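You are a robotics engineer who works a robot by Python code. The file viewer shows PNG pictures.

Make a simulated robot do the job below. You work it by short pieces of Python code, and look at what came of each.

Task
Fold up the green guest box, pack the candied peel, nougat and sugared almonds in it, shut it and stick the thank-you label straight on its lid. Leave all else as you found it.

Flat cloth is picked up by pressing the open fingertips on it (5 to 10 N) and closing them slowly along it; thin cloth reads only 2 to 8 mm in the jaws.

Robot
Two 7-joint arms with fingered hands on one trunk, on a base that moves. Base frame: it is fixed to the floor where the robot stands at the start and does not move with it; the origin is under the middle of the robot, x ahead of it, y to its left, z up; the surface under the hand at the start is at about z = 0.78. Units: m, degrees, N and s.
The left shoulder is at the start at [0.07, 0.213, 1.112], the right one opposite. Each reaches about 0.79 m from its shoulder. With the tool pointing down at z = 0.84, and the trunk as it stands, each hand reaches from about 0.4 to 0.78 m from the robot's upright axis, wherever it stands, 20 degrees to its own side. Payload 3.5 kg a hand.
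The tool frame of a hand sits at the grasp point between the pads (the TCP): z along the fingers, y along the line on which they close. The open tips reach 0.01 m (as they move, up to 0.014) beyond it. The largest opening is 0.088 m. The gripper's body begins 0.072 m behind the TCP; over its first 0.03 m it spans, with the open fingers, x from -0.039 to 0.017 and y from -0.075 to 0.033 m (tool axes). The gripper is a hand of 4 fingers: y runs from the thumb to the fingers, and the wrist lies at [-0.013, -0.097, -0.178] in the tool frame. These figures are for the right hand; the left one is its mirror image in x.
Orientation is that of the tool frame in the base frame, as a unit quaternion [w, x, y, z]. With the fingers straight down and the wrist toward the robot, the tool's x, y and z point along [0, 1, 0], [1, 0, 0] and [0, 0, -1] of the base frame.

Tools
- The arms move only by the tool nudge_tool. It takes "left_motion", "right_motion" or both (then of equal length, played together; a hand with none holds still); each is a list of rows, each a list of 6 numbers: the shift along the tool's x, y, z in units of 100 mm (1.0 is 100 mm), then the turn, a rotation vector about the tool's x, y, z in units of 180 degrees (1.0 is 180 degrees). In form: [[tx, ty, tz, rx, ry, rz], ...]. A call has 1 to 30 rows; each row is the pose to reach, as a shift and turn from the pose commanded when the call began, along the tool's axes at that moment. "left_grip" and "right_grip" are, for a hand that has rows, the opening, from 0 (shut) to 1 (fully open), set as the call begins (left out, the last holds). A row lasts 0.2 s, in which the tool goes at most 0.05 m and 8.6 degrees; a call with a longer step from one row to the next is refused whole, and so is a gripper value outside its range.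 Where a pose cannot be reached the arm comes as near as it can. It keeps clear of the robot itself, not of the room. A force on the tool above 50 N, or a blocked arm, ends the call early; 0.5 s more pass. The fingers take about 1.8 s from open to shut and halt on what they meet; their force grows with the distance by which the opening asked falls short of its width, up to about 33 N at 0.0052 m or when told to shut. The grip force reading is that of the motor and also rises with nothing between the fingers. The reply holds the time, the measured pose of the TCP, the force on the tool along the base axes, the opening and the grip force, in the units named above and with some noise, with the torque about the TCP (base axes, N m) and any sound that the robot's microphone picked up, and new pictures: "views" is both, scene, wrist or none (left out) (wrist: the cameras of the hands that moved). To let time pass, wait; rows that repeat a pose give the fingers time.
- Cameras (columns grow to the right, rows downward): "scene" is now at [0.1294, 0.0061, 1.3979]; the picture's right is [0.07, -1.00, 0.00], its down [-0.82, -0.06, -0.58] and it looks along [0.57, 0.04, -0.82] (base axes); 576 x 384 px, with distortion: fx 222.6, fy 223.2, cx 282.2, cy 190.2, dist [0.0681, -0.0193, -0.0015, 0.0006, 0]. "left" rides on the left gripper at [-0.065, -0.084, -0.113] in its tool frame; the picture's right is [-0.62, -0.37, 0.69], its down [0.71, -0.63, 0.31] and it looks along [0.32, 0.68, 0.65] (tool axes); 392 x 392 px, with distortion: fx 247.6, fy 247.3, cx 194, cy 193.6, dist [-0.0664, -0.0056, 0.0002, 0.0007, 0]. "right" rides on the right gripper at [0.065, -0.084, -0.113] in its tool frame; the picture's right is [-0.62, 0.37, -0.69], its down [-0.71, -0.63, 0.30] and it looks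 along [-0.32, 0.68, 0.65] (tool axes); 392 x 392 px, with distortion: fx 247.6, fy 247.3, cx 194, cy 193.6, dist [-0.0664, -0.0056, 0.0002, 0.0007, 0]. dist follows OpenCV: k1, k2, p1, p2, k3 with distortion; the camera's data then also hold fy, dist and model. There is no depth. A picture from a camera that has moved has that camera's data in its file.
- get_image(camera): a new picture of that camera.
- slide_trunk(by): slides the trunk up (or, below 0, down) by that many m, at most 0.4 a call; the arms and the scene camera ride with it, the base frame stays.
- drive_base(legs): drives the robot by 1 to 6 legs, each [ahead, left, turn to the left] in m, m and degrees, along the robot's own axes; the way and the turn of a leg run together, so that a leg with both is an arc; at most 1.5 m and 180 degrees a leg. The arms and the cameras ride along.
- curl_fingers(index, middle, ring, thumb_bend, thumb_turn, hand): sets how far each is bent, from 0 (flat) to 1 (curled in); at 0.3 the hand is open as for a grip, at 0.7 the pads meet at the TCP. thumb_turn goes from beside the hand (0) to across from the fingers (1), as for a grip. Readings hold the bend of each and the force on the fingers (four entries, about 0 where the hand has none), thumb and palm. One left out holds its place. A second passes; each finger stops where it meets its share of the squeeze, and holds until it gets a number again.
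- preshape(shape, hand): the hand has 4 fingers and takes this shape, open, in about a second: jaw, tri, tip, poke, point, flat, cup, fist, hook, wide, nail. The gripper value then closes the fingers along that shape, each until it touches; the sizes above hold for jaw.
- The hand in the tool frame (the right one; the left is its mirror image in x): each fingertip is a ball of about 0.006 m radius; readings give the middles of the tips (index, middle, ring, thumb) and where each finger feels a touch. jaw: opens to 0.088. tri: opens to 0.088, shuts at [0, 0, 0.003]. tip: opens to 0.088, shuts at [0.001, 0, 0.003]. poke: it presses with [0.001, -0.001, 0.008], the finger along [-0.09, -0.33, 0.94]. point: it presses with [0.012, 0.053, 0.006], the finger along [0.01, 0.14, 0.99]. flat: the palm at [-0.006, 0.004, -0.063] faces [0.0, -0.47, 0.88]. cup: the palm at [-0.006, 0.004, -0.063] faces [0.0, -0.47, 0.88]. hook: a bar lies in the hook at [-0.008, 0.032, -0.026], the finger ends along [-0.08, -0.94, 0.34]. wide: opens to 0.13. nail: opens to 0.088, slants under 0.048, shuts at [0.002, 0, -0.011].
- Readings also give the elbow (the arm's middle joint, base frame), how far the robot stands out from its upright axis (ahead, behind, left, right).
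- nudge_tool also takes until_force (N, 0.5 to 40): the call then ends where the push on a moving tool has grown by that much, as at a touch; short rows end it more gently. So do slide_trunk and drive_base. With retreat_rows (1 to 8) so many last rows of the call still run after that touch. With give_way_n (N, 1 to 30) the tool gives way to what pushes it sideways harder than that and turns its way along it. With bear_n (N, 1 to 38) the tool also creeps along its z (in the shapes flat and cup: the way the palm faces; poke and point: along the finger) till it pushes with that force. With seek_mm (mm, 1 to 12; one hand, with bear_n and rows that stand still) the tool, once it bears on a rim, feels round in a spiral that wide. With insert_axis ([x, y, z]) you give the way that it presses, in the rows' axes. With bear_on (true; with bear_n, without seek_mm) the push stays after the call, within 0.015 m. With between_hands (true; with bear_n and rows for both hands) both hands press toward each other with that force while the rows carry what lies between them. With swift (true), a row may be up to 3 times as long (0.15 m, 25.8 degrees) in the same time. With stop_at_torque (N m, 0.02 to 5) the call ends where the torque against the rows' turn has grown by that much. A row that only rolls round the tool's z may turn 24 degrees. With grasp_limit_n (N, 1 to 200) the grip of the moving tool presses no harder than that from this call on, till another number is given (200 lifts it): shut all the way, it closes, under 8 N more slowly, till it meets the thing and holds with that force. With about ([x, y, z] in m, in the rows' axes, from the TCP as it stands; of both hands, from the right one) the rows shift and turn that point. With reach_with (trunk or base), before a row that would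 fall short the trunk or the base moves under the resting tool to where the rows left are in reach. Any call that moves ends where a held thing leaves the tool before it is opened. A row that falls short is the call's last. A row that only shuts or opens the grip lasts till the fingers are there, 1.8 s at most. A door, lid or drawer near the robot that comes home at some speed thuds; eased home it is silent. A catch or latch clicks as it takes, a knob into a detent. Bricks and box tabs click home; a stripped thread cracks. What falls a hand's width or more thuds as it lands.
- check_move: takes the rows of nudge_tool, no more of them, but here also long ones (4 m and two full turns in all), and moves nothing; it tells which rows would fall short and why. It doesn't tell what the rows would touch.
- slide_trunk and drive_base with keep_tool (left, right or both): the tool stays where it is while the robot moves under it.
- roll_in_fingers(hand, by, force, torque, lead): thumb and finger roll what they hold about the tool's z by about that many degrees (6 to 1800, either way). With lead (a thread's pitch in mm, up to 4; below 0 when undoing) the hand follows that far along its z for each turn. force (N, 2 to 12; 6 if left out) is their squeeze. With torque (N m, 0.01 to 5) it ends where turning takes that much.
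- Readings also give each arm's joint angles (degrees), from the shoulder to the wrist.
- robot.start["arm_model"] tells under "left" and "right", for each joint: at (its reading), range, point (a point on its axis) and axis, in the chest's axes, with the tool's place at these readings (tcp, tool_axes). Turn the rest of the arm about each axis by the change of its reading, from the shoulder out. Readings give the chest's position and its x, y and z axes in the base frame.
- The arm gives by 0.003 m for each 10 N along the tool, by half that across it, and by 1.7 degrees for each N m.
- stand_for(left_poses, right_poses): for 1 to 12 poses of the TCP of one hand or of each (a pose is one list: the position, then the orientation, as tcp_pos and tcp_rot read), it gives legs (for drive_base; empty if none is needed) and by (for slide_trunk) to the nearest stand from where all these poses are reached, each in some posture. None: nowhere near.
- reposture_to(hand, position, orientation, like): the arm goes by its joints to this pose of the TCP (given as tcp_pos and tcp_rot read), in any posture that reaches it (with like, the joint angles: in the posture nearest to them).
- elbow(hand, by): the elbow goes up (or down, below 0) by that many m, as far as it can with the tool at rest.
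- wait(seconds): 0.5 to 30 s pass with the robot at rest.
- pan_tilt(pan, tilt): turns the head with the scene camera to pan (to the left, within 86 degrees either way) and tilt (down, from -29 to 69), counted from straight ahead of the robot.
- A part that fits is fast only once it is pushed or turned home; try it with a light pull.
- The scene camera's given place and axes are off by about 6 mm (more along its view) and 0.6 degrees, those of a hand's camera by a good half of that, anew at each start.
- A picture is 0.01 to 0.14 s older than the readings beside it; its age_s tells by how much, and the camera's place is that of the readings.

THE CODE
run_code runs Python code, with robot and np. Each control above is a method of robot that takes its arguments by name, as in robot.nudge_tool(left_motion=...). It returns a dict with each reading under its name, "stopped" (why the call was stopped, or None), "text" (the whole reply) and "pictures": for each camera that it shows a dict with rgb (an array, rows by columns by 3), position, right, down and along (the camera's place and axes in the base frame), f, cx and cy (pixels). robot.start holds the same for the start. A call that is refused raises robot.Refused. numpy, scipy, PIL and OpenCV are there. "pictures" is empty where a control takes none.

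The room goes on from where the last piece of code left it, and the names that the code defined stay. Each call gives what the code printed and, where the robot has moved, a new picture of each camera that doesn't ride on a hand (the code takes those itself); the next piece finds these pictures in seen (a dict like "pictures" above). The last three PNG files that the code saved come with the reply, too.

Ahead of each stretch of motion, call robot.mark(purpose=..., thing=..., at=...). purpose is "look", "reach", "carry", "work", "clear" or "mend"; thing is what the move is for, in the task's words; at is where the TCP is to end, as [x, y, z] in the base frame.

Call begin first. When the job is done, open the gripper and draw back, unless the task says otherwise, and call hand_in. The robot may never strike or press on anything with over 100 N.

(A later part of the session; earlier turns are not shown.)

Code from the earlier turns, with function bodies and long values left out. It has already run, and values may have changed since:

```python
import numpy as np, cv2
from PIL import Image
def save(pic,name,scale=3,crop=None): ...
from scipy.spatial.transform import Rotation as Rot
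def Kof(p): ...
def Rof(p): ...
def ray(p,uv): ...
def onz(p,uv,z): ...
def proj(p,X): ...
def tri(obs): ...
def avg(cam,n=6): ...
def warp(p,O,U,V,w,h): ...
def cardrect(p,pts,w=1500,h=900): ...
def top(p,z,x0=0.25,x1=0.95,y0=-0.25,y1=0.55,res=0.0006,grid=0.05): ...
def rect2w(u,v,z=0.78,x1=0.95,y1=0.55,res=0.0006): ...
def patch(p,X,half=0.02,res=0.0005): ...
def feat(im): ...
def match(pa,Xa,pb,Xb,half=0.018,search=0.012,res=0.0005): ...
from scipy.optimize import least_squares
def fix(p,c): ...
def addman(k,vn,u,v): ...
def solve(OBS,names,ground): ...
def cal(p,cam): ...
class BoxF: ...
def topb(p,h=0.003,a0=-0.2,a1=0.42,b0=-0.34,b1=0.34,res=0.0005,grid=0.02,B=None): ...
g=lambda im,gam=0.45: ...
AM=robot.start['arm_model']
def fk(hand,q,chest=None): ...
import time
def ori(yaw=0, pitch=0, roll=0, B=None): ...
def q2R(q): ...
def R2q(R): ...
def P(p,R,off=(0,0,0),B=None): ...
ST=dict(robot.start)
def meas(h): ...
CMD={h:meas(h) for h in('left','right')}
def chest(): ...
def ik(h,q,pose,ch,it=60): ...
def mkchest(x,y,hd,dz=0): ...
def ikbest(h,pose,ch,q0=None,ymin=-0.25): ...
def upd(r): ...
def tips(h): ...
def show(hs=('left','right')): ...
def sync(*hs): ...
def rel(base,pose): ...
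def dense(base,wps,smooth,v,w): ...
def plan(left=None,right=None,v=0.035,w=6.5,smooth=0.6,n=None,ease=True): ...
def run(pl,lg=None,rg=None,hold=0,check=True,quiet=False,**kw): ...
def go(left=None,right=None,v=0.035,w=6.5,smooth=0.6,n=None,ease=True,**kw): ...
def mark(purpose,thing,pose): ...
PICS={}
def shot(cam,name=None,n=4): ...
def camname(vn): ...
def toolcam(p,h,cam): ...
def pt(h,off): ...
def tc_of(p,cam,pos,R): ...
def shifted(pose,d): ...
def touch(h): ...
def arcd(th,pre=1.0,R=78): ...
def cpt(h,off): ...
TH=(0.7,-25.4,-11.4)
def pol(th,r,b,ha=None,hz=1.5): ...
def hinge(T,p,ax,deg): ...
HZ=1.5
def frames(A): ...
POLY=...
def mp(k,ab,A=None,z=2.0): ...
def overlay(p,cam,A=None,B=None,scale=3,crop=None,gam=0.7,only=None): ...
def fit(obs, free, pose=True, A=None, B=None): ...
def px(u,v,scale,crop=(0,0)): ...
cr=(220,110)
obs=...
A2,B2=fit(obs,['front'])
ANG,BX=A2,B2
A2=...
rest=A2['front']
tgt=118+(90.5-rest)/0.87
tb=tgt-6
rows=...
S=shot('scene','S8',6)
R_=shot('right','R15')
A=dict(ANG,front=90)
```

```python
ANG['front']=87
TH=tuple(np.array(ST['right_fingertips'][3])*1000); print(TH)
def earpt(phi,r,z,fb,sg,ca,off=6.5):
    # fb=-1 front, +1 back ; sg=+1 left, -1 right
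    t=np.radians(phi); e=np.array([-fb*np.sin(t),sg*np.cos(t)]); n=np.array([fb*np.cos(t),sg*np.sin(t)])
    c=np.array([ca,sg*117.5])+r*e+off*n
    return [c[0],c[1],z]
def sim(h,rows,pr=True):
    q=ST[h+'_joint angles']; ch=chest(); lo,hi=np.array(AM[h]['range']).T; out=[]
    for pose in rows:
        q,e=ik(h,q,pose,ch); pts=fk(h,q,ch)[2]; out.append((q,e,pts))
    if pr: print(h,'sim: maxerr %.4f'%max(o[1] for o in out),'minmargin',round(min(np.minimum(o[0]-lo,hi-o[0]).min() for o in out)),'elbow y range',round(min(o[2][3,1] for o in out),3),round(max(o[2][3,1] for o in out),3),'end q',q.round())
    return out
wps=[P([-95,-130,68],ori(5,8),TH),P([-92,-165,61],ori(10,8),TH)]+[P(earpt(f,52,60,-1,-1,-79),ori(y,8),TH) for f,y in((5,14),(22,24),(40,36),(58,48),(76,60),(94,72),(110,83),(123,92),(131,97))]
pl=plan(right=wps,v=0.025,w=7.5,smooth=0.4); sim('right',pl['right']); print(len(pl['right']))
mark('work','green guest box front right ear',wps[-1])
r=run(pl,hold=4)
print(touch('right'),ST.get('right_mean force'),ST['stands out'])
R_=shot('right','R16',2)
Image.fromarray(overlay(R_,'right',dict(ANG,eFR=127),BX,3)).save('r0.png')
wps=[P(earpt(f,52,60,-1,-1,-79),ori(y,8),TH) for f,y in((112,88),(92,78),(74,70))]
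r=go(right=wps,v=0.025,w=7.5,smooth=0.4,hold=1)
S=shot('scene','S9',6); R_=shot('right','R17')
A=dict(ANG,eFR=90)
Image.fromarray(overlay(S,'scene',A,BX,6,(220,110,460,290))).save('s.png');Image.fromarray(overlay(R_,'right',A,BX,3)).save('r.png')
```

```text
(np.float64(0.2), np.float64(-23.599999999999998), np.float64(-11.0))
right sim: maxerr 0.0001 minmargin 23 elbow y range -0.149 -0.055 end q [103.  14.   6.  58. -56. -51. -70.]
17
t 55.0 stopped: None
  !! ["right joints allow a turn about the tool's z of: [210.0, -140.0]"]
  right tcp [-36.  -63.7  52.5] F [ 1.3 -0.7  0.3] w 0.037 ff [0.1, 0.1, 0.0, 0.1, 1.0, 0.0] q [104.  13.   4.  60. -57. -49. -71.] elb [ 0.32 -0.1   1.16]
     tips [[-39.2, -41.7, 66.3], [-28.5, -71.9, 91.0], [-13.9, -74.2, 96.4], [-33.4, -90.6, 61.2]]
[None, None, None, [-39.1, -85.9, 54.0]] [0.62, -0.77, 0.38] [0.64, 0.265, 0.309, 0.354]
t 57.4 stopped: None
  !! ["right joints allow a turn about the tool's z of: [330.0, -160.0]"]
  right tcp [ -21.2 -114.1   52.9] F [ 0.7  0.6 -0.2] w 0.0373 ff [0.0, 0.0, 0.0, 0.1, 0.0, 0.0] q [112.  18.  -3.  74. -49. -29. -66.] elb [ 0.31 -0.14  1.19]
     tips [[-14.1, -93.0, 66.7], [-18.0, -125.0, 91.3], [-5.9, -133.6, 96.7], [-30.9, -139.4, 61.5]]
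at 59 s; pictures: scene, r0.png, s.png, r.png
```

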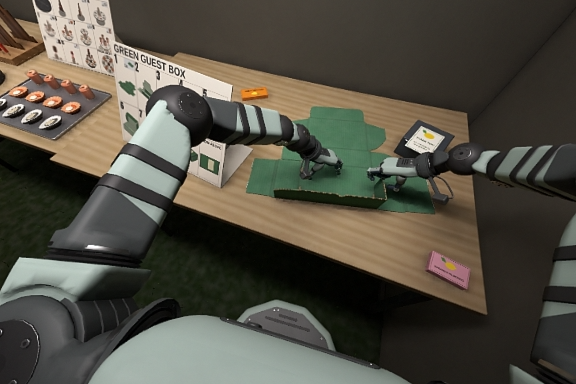

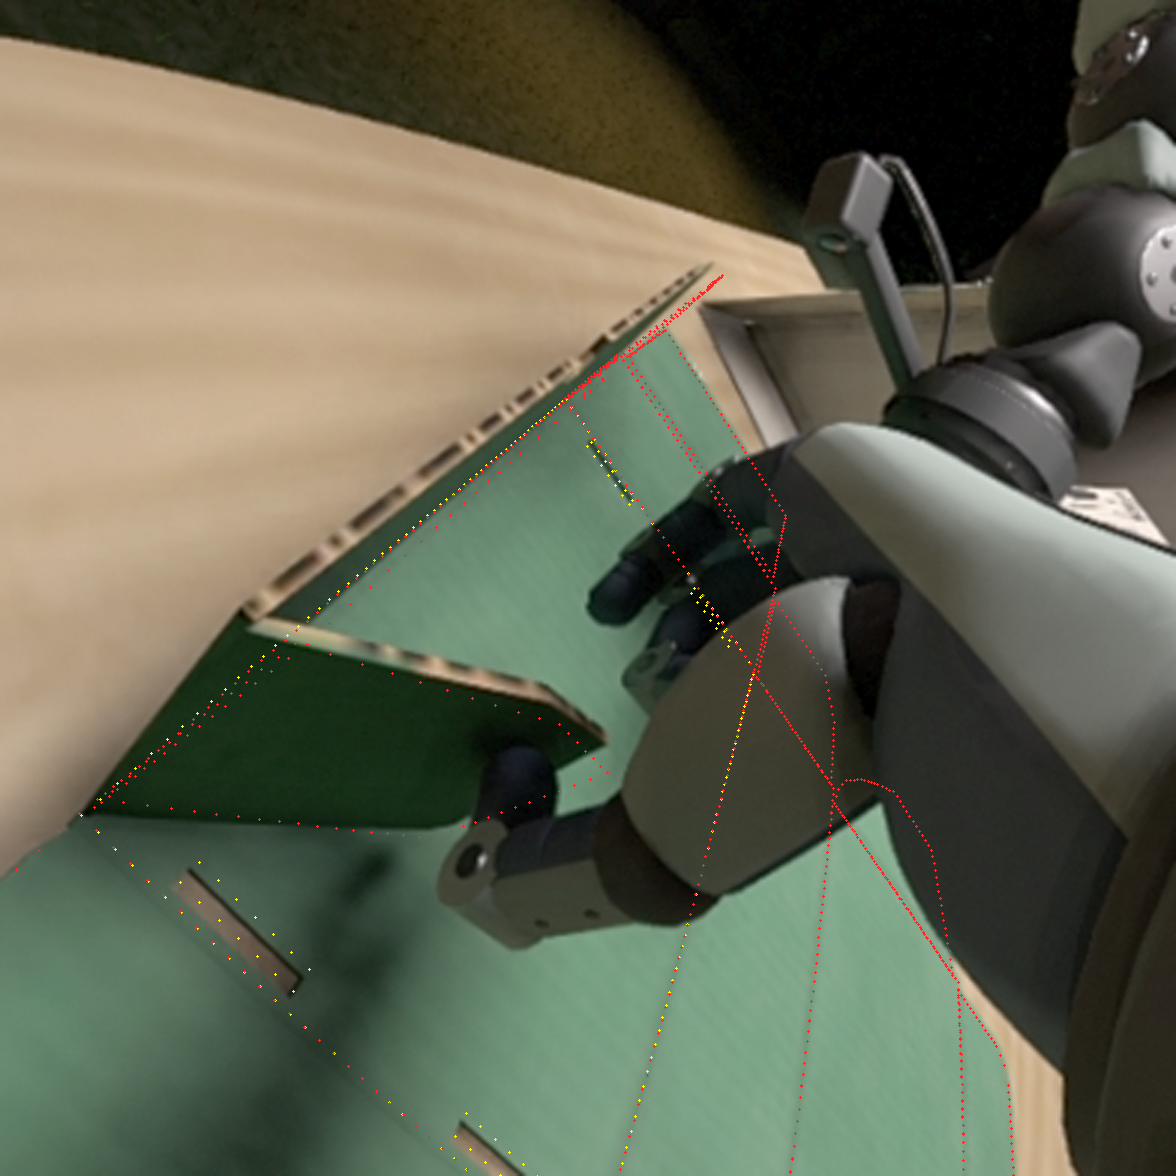

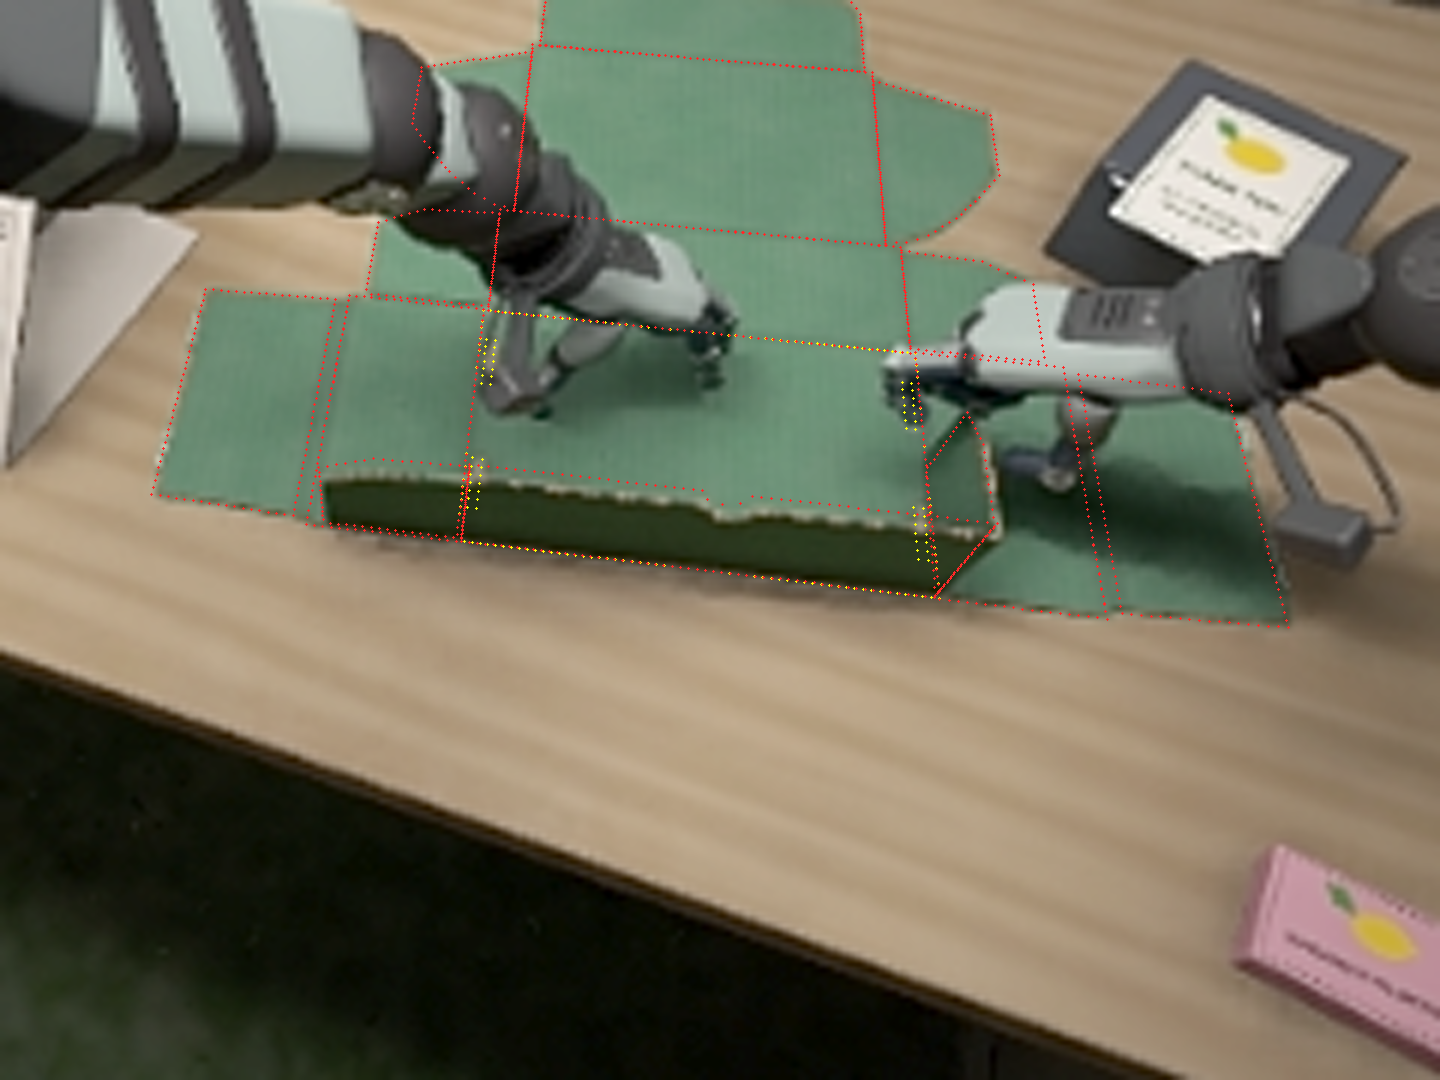

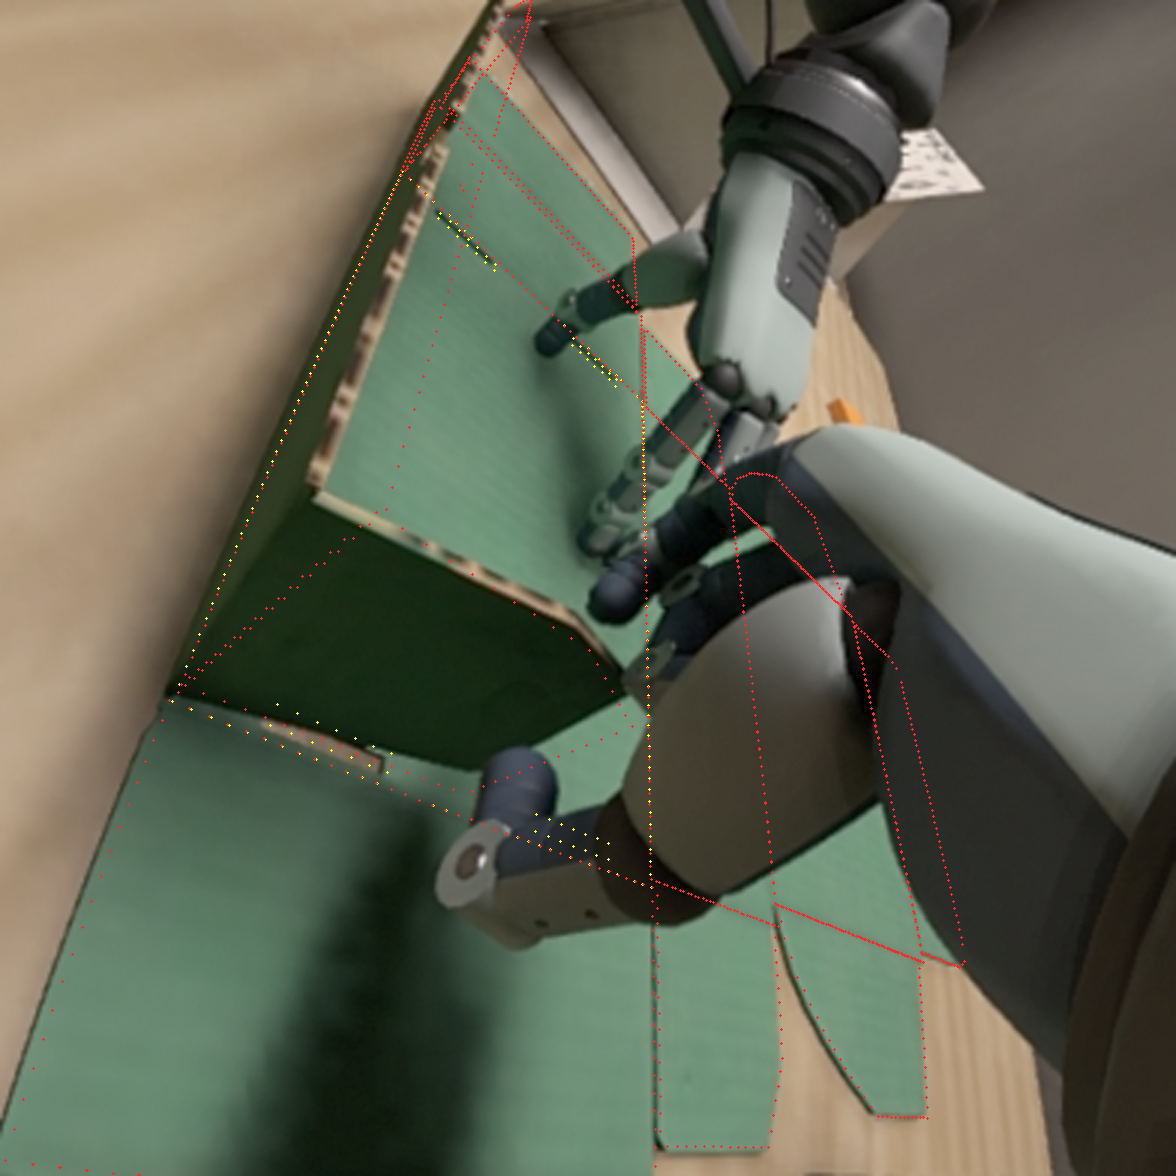

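```python
R_=PICS['R17'];S=PICS['S9']
obs=[(R_,'right','front',(-155,-117.5),px(322,487,3)),(R_,'right','eFR',(-150,-162.5),px(578,610,3)),(R_,'right','base',(-25,-111.5),px(384,757,3)),(R_,'right','base',(-25,-116.5),px(381,776,3)),(R_,'right','wingR',(274,-179),px(925,1112,3)),(R_,'right','wingR',(222,-179),px(875,1112,3)),
(S,'scene','front',(-155,-117.5),px(999,535,6,cr)),(S,'scene','eFL',(-136,189),px(322,481,6,cr)),(S,'scene','s2L',(70.5,281),px(207,290,6,cr)),(S,'scene','s2L',(-70.5,281),px(156,494,6,cr)),(S,'scene','s2R',(-70.5,-281),px(1290,627,6,cr))]
A2,B2=fit(obs,['front','eFR'],A=dict(ANG,eFR=90))
R_=PICS['R16']
A3,_=fit([(R_,'right','front',(-155,-117.5),px(256,610,3)),(R_,'right','eFR',(-150,-162.5),px(543,683,3)),(R_,'right','eFR',(-136,-189),px(606,738,3))],['front','eFR'],pose=False,A=dict(ANG,eFR=127),B=B2)
A3,_=fit([(PICS['R15'],'right','front',(-155,11),px(294,360,3)),(PICS['R15'],'right','front',(-155,-11),px(388,471,3))],['front'],pose=False,A=dict(ANG,front=85))
time.sleep(3)
R_=shot('right','R18'); Image.fromarray(overlay(R_,'right',A2,B2,3)).save('r.png')
```

```text
fit {'front': np.float64(81.1), 'eFR': np.float64(94.1)} dpose [-1.8 -1.   0.5] res [1.1 2.6 1.  0.8 0.6 0.7 1.1 0.6 0.8 1.2 0.2]
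fit {'front': np.float64(82.9), 'eFR': np.float64(128.9)} dpose  res [0.1 1.5 1.9]
fit {'front': np.float64(87.5)} dpose  res [2.8 2.1]
at 61 s; pictures: r.png
```

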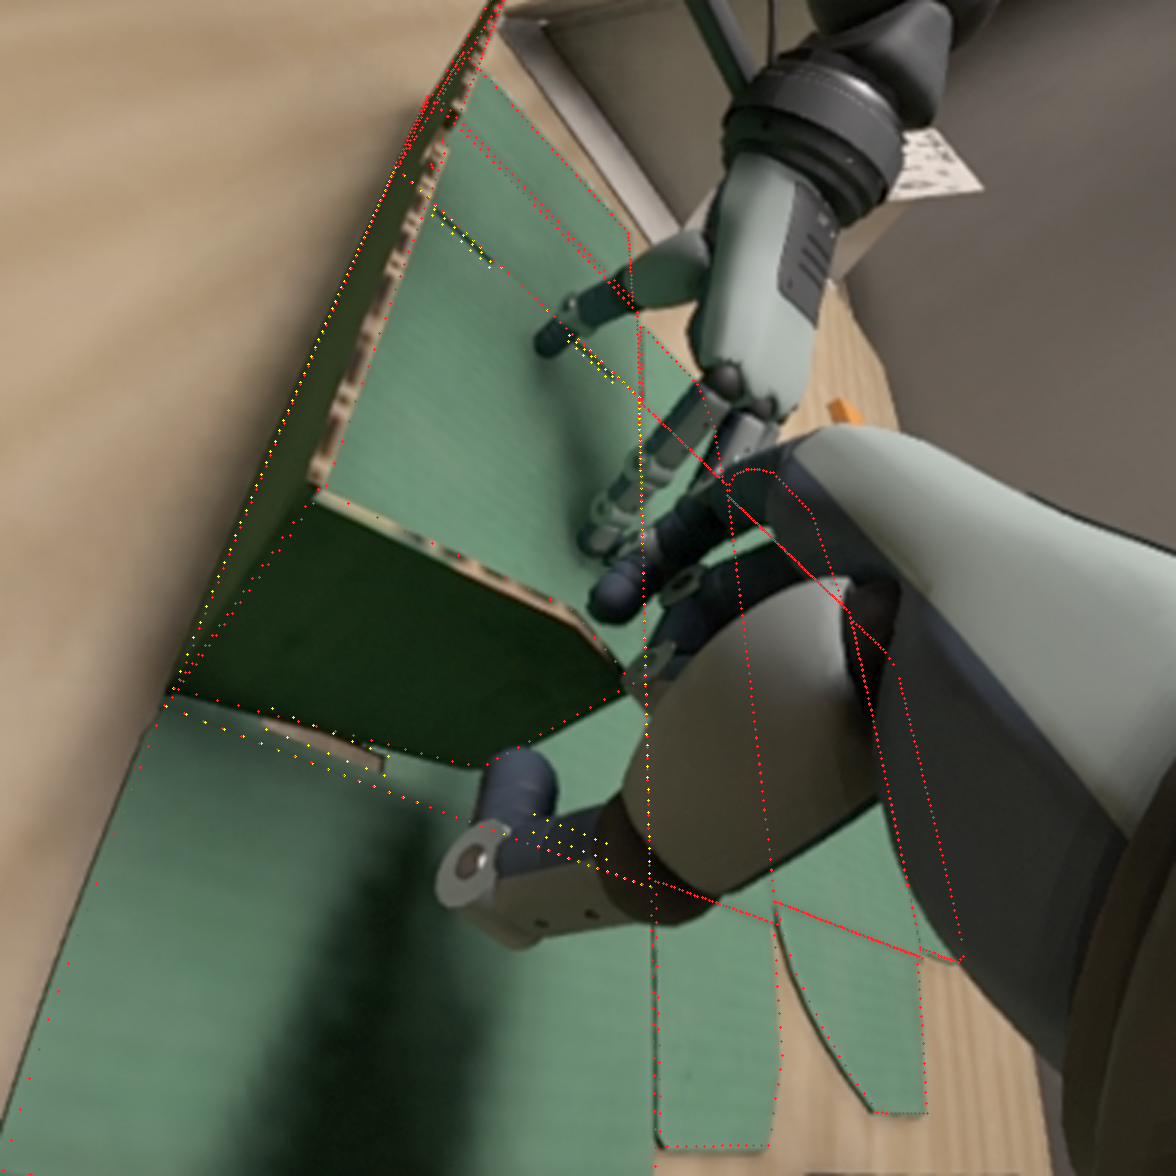

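```python
ANG=dict(A2); BX=BoxF(*((BX.o+B2.o)/2)[:2],(BX.ang+B2.ang)/2,0.781)
Bn=BoxF(*BX.w([-0.085,0,0])[:2],BX.ang,0.781); print(Bn.o,Bn.ang)
IX=(0.6,24,-10.5)
def lidpt(th,dl,l,off=0,b=-134):
    t=np.radians(th);u=np.radians(th+dl)
    return [77+79*np.cos(t)+l*np.cos(u)+off*np.sin(u),b,1.5+79*np.sin(t)+l*np.sin(u)-off*np.cos(u)]
T={'right':[P([298,-137,6],ori(-17,-8,B=Bn),IX,B=Bn),P(lidpt(50,25,137),ori(-10,25,B=Bn),IX,B=Bn),P(lidpt(90,25,122,7),ori(0,0,B=Bn),IX,B=Bn),P(lidpt(133,25,122,7),ori(0,-10,B=Bn),IX,B=Bn),P(lidpt(133,25,122,7),ori(30,-10,B=Bn),IX,B=Bn),P([-85,-185,6],ori(0,10,B=Bn),TH,B=Bn),P([0,-285,6],ori(80,10,B=Bn),TH,B=Bn)],
'left':[P([22,42,10],ori(-68,0,B=Bn),B=Bn),P([0,243,10],ori(-30,2,B=Bn),B=Bn),P([-95,169,60],ori(-25,8,B=Bn),TH,B=Bn),P([-85,185,6],ori(0,10,B=Bn),TH,B=Bn)]}
for c in [(-0.066,0.13,6,0),(-0.02,0.135,6,0),(0.0,0.137,6,0),(-0.02,0.135,14,0)]:
    ch=mkchest(*c); print(c)
    for h in T:
        for pose in T[h]:
            q,e,m=ikbest(h,pose,ch); pts=fk(h,q,ch)[2]
            print(' ',h,q.round(0),round(e,1),'m',round(m),'elb',pts[3].round(2),'wr',pts[5].round(2))
for k,ab in(('s2R',(-70.5,-285)),('s2L',(-70.5,285)),('s2L',(70.5,285)),('eFL',(-136,189))): print(k,Bn.w(mp(k,ab)/1000).round(3))
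c=cal(PICS['S9'],'scene'); Image.fromarray(top(c,0.797,0.25,0.5,-0.3,-0.05,res=0.0004,grid=0.02)).save('t0.png')
```

```text
[0.41810414 0.11309546 0.781     ] 12.795095956667623
(-0.066, 0.13, 6, 0)
  right [ 81.  -5. -11.  11.  -0. -35.  21.] 42.0 m 9 elb [ 0.31 -0.02  1.04] wr [0.59 0.03 0.97]
  right [123.  29.  43. 101.  35.  36. -23.] 0.0 m 43 elb [ 0.27 -0.18  1.24] wr [ 0.43 -0.    1.08]
  right [134.  45.  52. 118.  54.   9. -27.] 0.0 m 26 elb [ 0.22 -0.25  1.26] wr [ 0.36 -0.05  1.14]
  right [142.  44.  31. 139.  45.  15. -17.] 0.0 m 5 elb [ 0.2  -0.25  1.27] wr [ 0.28 -0.07  1.08]
  right [151.  41.  10. 133.  19.   1. -58.] 0.0 m 11 elb [ 0.17 -0.25  1.3 ] wr [ 0.31 -0.11  1.08]
  right [121.  33.  -5. 127. -25.  45. -54.] 0.0 m 17 elb [ 0.27 -0.21  1.21] wr [ 0.28 -0.12  0.94]
  right [ 95.  44.  22.  56. -29. -64. -99.] 0.0 m 51 elb [ 0.27 -0.25  1.11] wr [ 0.5  -0.27  0.94]
  left [108.   9.  38.  94.   7.   1. -64.] 0.0 m 32 elb [0.26 0.41 1.18] wr [0.39 0.25 0.97]
  left [115.  43.  30. 123.  14.  31. -55.] 0.0 m 21 elb [0.17 0.56 1.19] wr [0.27 0.39 0.97]
  left [112.  22.  50. 140.  54.  54.  -0.] 0.0 m 4 elb [0.24 0.47 1.2 ] wr [0.2  0.29 1.  ]
  left [109. -15.  33. 131.  73.  47.  67.] 0.0 m 8 elb [0.26 0.29 1.18] wr [0.19 0.26 0.94]
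(-0.02, 0.135, 6, 0)
  right [ 81.  -6. -11.  11.   0. -41.  20.] 6.8 m 9 elb [ 0.35 -0.02  1.04] wr [0.63 0.04 0.97]
  right [124.  35.  48. 113.  43.  43. -19.] 0.0 m 31 elb [ 0.31 -0.2   1.24] wr [ 0.43 -0.    1.08]
  right [143.  46.  45. 130.  53.  10. -20.] 0.0 m 14 elb [ 0.24 -0.25  1.28] wr [ 0.36 -0.05  1.14]
  right [154.  12.  -1. 144.   4.  13. -16.] 18.7 m 0 elb [ 0.22 -0.12  1.36] wr [ 0.3  -0.07  1.08]
  right [159.  41.   2. 143.  16.   6. -58.] 0.0 m 1 elb [ 0.2  -0.25  1.31] wr [ 0.31 -0.11  1.08]
  right [118.  36. -11. 135. -43.  50. -72.] 0.0 m 9 elb [ 0.31 -0.22  1.2 ] wr [ 0.28 -0.12  0.94]
  right [105.  44.   5.  71. -39. -54. -97.] 0.0 m 45 elb [ 0.3  -0.25  1.14] wr [ 0.5  -0.27  0.94]
  left [110.  10.  38. 105.   7.   9. -62.] 0.0 m 33 elb [0.3  0.42 1.19] wr [0.39 0.25 0.97]
  left [114.  49.  31. 133.  15.  39. -59.] 0.0 m 11 elb [0.2  0.59 1.17] wr [0.27 0.39 0.97]
  left [127.  -9.  33. 144.  39.  55.  25.] 17.9 m 0 elb [0.28 0.32 1.27] wr [0.22 0.28 0.99]
  left [106. -23.  34. 138.  84.  45.  87.] 5.9 m 0 elb [0.3  0.25 1.16] wr [0.2  0.27 0.94]
(0.0, 0.137, 6, 0)
  right [ 90.  -5.  11.  29.  20. -31.  -3.] 0.0 m 18 elb [ 0.38 -0.01  1.09] wr [0.64 0.04 0.97]
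  right [122.  38.  53. 118.  49.  46. -17.] 0.0 m 26 elb [ 0.32 -0.21  1.23] wr [ 0.43 -0.    1.08]
  right [146.  46.  43. 135.  53.  11. -17.] 0.0 m 9 elb [ 0.25 -0.25  1.28] wr [ 0.36 -0.05  1.14]
  right [155.  21.   4. 144.  14.  10. -16.] 33.0 m 0 elb [ 0.24 -0.16  1.35] wr [ 0.32 -0.07  1.08]
  right [154.  12. -20. 144. -22.   4. -60.] 10.2 m 0 elb [ 0.24 -0.12  1.36] wr [ 0.32 -0.11  1.08]
  right [115.  37. -14. 138. -54.  50. -83.] 0.0 m 6 elb [ 0.33 -0.23  1.18] wr [ 0.28 -0.12  0.94]
  right [109.  44.  -1.  77. -40. -51. -99.] 0.0 m 44 elb [ 0.32 -0.25  1.16] wr [ 0.5  -0.27  0.94]
  left [111.  11.  39. 110.   8.  13. -62.] 0.0 m 34 elb [0.32 0.42 1.2 ] wr [0.39 0.25 0.97]
  left [113.  52.  31. 137.  15.  42. -61.] 0.0 m 7 elb [0.21 0.6  1.17] wr [0.27 0.39 0.97]
  left [129. -19.  32. 144.  39.  53.  35.] 31.8 m 0 elb [0.28 0.27 1.27] wr [0.23 0.27 0.99]
  left [106. -23.  35. 141.  84.  44.  88.] 15.4 m 0 elb [0.32 0.25 1.16] wr [0.21 0.27 0.95]
(-0.02, 0.135, 14, 0)
  right [ 92.   8.  26.  34.  30. -23. -17.] 0.0 m 31 elb [ 0.39 -0.01  1.1 ] wr [0.64 0.04 0.97]
  right [128.  47.  44. 120.  48.  46. -18.] 0.0 m 24 elb [ 0.32 -0.21  1.23] wr [ 0.43 -0.    1.08]
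  right [156.  54.  32. 136.  55.  11. -19.] 0.0 m 8 elb [ 0.25 -0.26  1.27] wr [ 0.36 -0.05  1.14]
  right [151.   0. -27. 144. -22.   8. -21.] 38.0 m 0 elb [ 0.26 -0.03  1.36] wr [ 0.33 -0.08  1.08]
  right [141.  89.  47. 144.  70.   2. -63.] 13.7 m 0 elb [ 0.2  -0.33  1.12] wr [ 0.32 -0.11  1.08]
  right [ 148.  144.   26.  138.   51.   47. -106.] 0.0 m 3 elb [ 0.05 -0.26  0.9 ] wr [ 0.28 -0.12  0.94]
  right [ 115.   54.   -5.   78.  -34.  -53. -105.] 0.0 m 50 elb [ 0.32 -0.25  1.16] wr [ 0.5  -0.27  0.94]
  left [102.   7.  52.  97.  17.   5. -69.] 0.0 m 30 elb [0.27 0.44 1.16] wr [0.39 0.25 0.97]
  left [104.  43.  47. 127.  24.  35. -58.] 0.0 m 17 elb [0.17 0.59 1.15] wr [0.27 0.39 0.97]
  left [116.   3.  49. 142.  56.  55.  15.] 0.0 m 2 elb [0.26 0.42 1.22] wr [0.2  0.29 1.  ]
  left [106. -23.  39. 133.  83.  46.  75.] 0.0 m 0 elb [0.28 0.29 1.16] wr [0.19 0.26 0.94]
s2R [[ 0.412 -0.18   0.783]]
s2L [[0.286 0.375 0.783]]
s2L [[0.424 0.407 0.783]]
eFL [[0.293 0.278 0.841]]
at 61 s; pictures: t0.png
```

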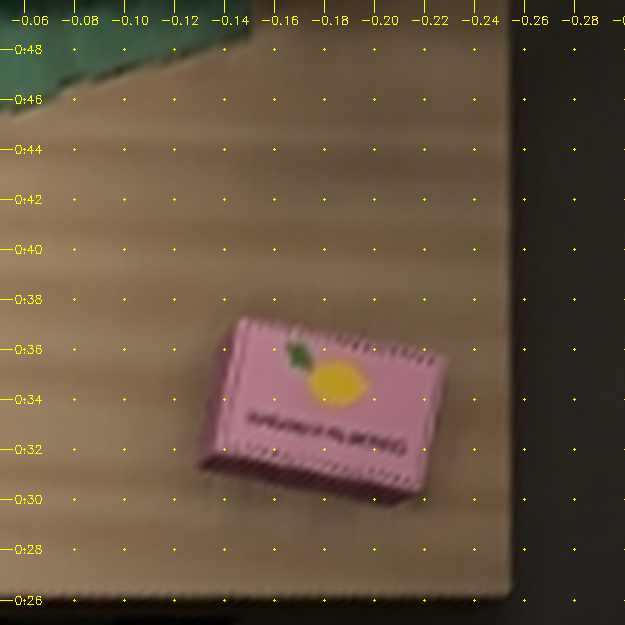

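```python
wps=[P([-28,-139,105],ori(62,8),TH),P([60,-130,120],ori(20,0),TH),P([170,-130,70],ori(-10,-5),IX)]
mark('reach','green guest box lid wing',wps[-1])
pl=plan(right=wps); sim('right',pl['right']); r=run(pl)
base=CMD['left']
mark('carry','green guest box',shifted(base,[-85,0,0]))
pl=plan(left=[shifted(base,[-85,0,0])],v=0.014)
r=run(pl,bear_n=11,bear_on=True,hold=1)
mark('reach','green guest box lid wing',P([298,-137,6],ori(-17,-8,B=Bn),IX,B=Bn))
r=robot.drive_base(legs=[[0.055,0.0,4]],keep_tool='left'); upd(r); sync(); show(); print(ST['robot x, y, heading'],ST.get('left_still pressing with'),'left_still pressing with' in r)
BX=Bn
S=shot('scene','S10',6); R_=shot('right','R19')
Image.fromarray(overlay(S,'scene',ANG,BX,5,(200,110,490,320))).save('s.png');Image.fromarray(overlay(R_,'right',ANG,BX,3)).save('r.png')
```

```text
right sim: maxerr 0.0002 minmargin 19 elbow y range -0.137 -0.022 end q [ 98.  -4.   4.  34.   9. -32.  -0.]
t 65.7 stopped: None
  !! ["right joints allow a turn about the tool's z of: [20.0, -30.0]"]
  right tcp [ 146.9 -127.2   63.6] F [ 0.  -0.7  0.3] w 0.0373 ff [0.1, 0.0, 0.1, 0.1, 0.0, 0.0] q [101.  -4.   5.  38.   9. -30.   0.] elb [ 0.31 -0.02  1.14]
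     tips [[171.3, -131.0, 72.2], [145.2, -134.0, 103.0], [140.1, -147.7, 109.0], [122.9, -122.6, 77.9]]
t 67.8 stopped: None
  !! ["left joints allow a turn about the tool's z of: [100.0, -100.0]"]
  left tcp [-58.9  40.7   9.5] F [ 4.6 -0.1 11.4] w 0.0758 ff [0.0, 9.7, 0.1, 0.1, 3.1, 0.0] q [106.  12.  43.  95.  10.   2. -68.] elb [0.26 0.42 1.17]
     tips [[-46.3, -5.4, 8.1], [-34.0, -1.2, 7.7], [-18.7, 1.3, 10.1], [-76.4, 83.3, 7.8]]
t 70.1 stopped: None
  left tcp [-60.   40.8  11.8] F [ 0.1  2.1 10.6] w 0.0774 ff [0.0, 10.7, 0.0, 0.0, 3.2, 0.0] q [107.   9.  44. 104.  10.   9. -66.] elb [0.3  0.44 1.18]
     tips [[-47.7, -5.5, 10.5], [-33.8, -1.9, 8.6], [-20.0, 1.0, 12.6], [-76.2, 81.7, 9.2]]
  right tcp [217.  -80.9  63.4] F [-0.5 -0.2  0. ] w 0.0373 ff [0.0, 0.1, 0.0, 0.0, 0.0, 0.1] q [101.  -4.   5.  38.   9. -30.   0.] elb [0.38 0.01 1.14]
     tips [[241.7, -82.9, 72.0], [215.9, -87.8, 102.8], [211.8, -101.7, 108.8], [192.7, -78.0, 77.8]]
[-0.0133, 0.1373, 10.1] 11 True
at 72 s; pictures: scene, s.png, r.png
```

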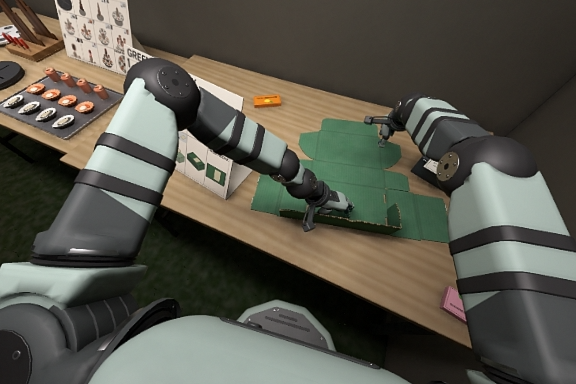

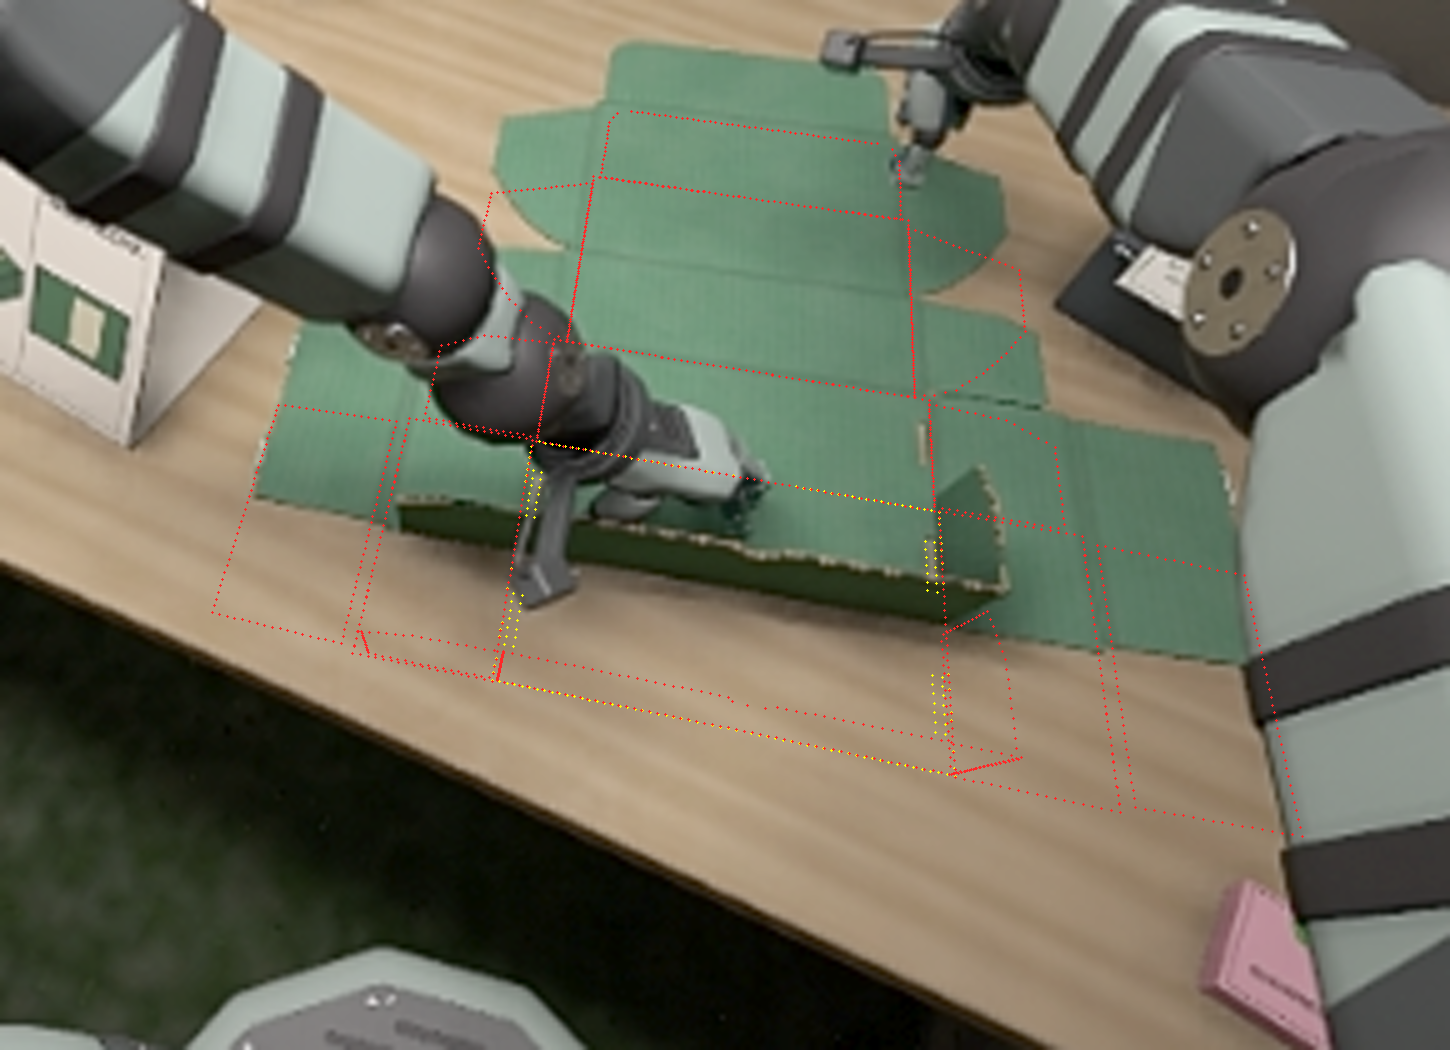

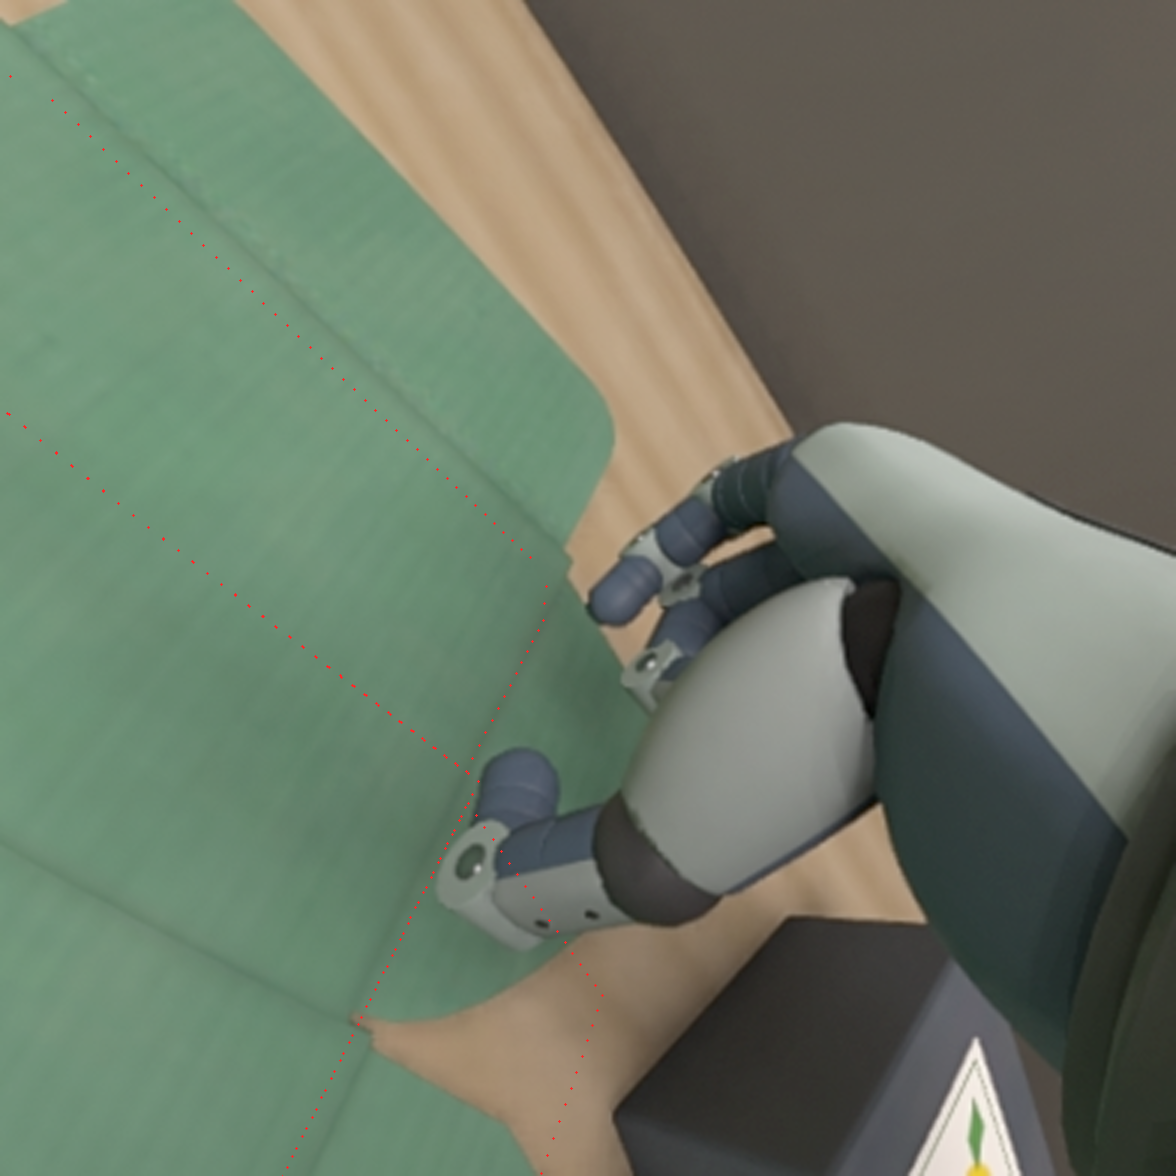

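```python
BX=BoxF(*Bn.w([0.085,0,0])[:2],Bn.ang,0.781)
S=PICS['S10'];R_=PICS['R19'];c5=(200,110)
obs=[(R_,'right','lid',(305,-109),px(572,555,3)),(R_,'right','lid',(156,-109),px(351,1020,3)),(R_,'right','eBR',(150,-162.5),px(503,1117,3)),
(S,'scene','s2L',(-70.5,281),px(255,497,5,c5)),(S,'scene','s2R',(70.5,-281),px(1214,445,5,c5)),(S,'scene','wingL',(274,179),px(502,117,5,c5)),(S,'scene','wingR',(274,-179),px(1001,178,5,c5)),(S,'scene','base',(40.5,-114),px(923,444,5,c5)),
(S,'scene','front',(-155,-117.5),px(1006,587,5,c5)),(S,'scene','eFL',(-136,189),px(398,501,5,c5)),(S,'scene','eFR',(-136,-189),px(980,466,5,c5))]
A2,B2=fit(obs,['front','eFR'])
ANG,BX=A2,B2
show(); print(touch('left'),ST.get('left_touch'))
Image.fromarray(overlay(S,'scene',ANG,BX,5,(200,110,490,320))).save('s.png'); save(g(shot('left','L3')['rgb'],0.7),'l.png',3)
```

```text
fit {'front': np.float64(81.2), 'eFR': np.float64(93.3)} dpose [-4.3 -0.9  1.3] res [1.3 0.9 0.1 0.5 0.4 0.3 0.3 0.4 1.  0.3 0. ]
t 70.1 stopped: None
  left tcp [-54.7  42.9  11.8] F [ 0.1  2.1 10.6] w 0.0774 ff [0.0, 10.7, 0.0, 0.0, 3.2, 0.0] q [107.   9.  44. 104.  10.   9. -66.] elb [0.3  0.44 1.18]
     tips [[-43.5, -3.6, 10.5], [-29.5, -0.3, 8.6], [-15.7, 2.3, 12.6], [-70.1, 84.2, 9.2]]
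  right tcp [219.4 -85.   63.4] F [-0.5 -0.2  0. ] w 0.0373 ff [0.0, 0.1, 0.0, 0.0, 0.0, 0.1] q [101.  -4.   5.  38.   9. -30.   0.] elb [0.38 0.01 1.14]
     tips [[244.0, -87.6, 72.0], [218.1, -91.9, 102.8], [213.7, -105.8, 108.8], [195.2, -81.6, 77.8]]
[None, [-29.1, -4.0, 3.5], None, [-73.5, 86.8, 6.2]] [None, [0.0083, 0.0526, 0.0096], None, [-0.003, -0.0478, 0.0044]]
at 74 s; pictures: s.png, l.png
```

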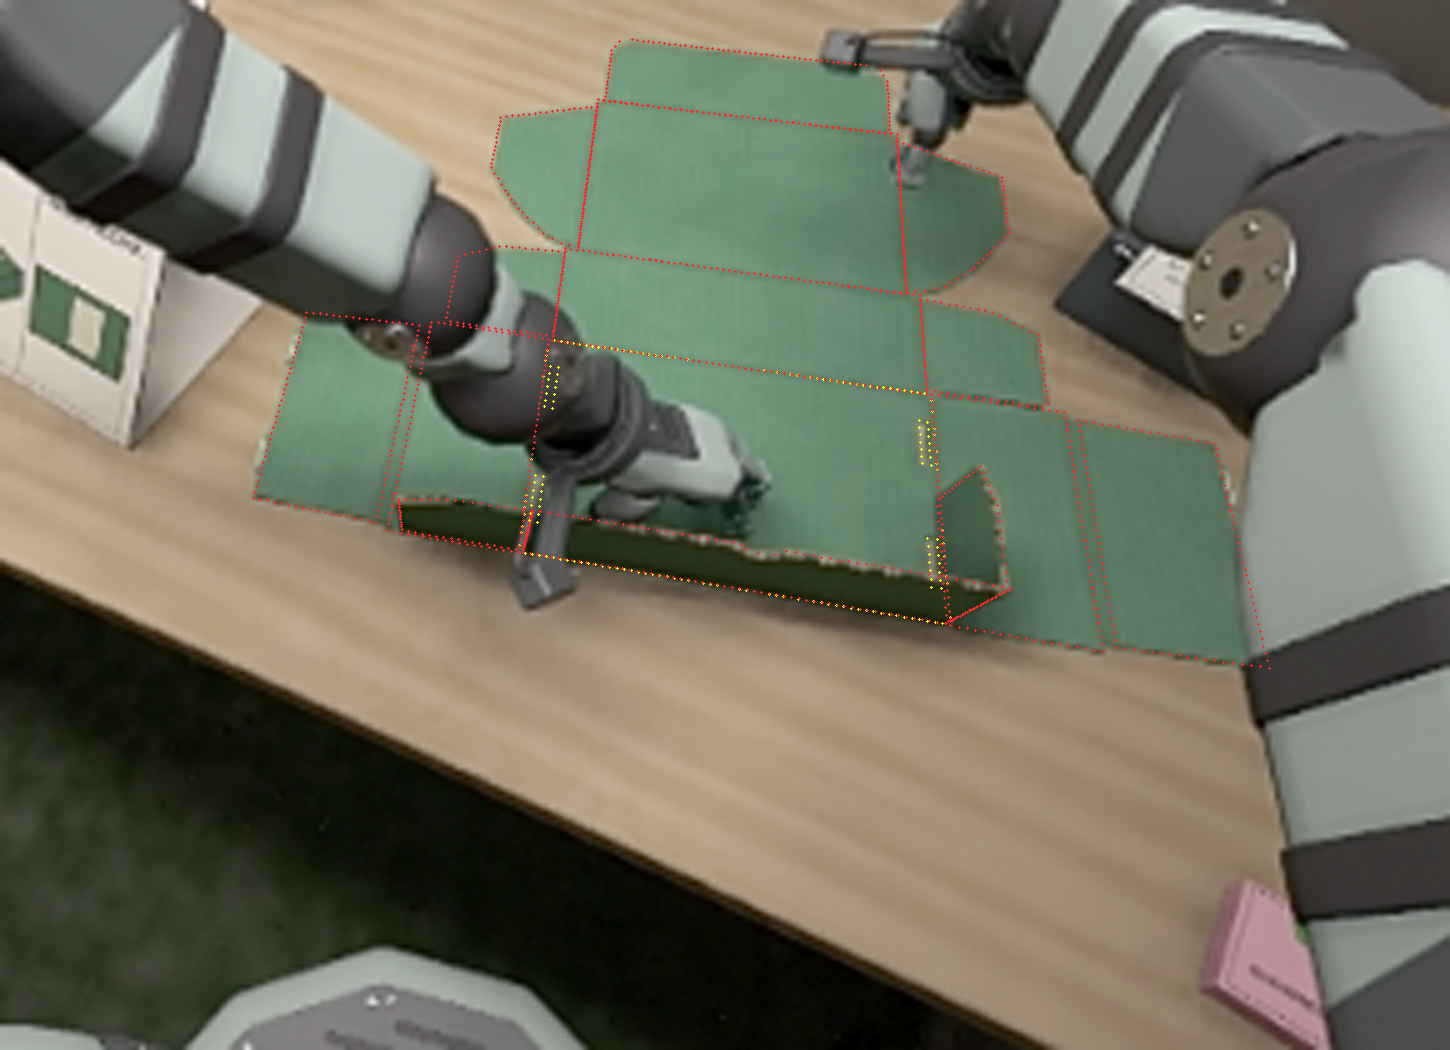

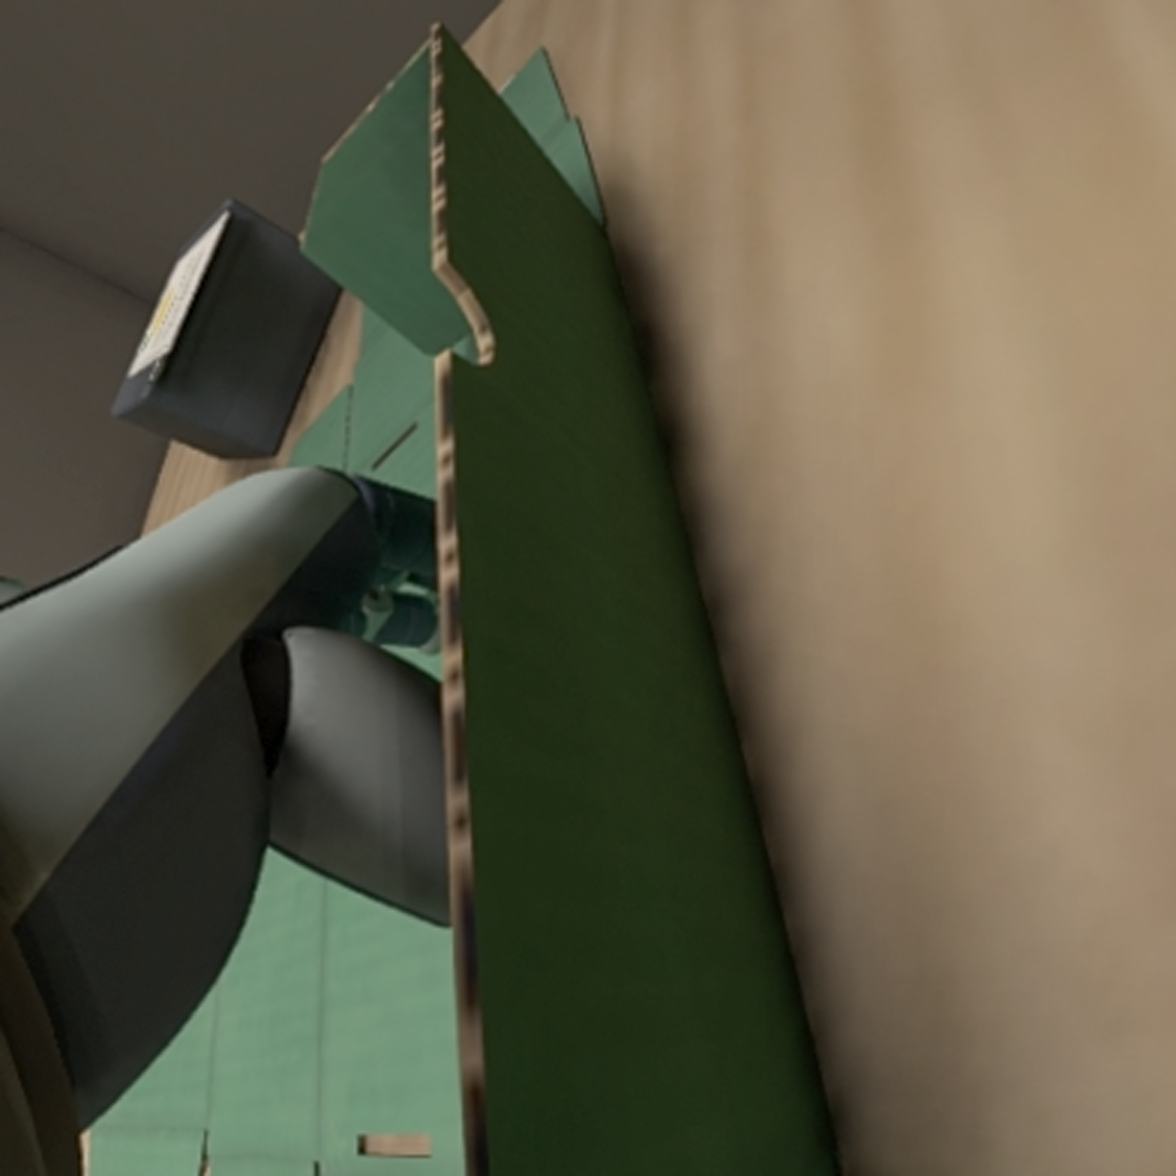

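```python
Rl=ori(-87,2.5,-6)
wps=[shifted(CMD['left'],[3,0,7]),P([-60,12,17],Rl),P([-66,3,16],Rl),P([-153.3,0,15],Rl)]
mark('mend','green guest box',wps[-1])
pl=plan(left=wps,v=0.014,w=6,smooth=0.4); sim('left',pl['left'])
r=run(pl,hold=1)
BX=BoxF(*BX.w([-0.085,0,0])[:2],BX.ang,0.781)
S=shot('scene','S11',6); R_=shot('right','R20')
Image.fromarray(overlay(S,'scene',ANG,BX,5,(200,110,490,320))).save('s.png');Image.fromarray(overlay(R_,'right',ANG,BX,3)).save('r.png')
```

```text
left sim: maxerr 0.0003 minmargin 27 elbow y range 0.407 0.434 end q [106.   4.  47. 109.   7.   4. -71.]
t 77.8 stopped: None
  !! ["left joints allow a turn about the tool's z of: [90.0, -70.0]"]
  left tcp [-152.9    1.6   11. ] F [3.3 0.6 6.4] w 0.0795 ff [3.1, 6.4, 0.0, 0.0, 0.1, 0.0] q [106.   3.  48. 109.   7.   5. -69.] elb [0.31 0.4  1.17]
     tips [[-154.0, -49.9, 11.5], [-140.6, -49.5, 8.3], [-126.3, -48.1, 9.5], [-157.0, 52.3, 8.2]]
at 79 s; pictures: scene, s.png, r.png
```

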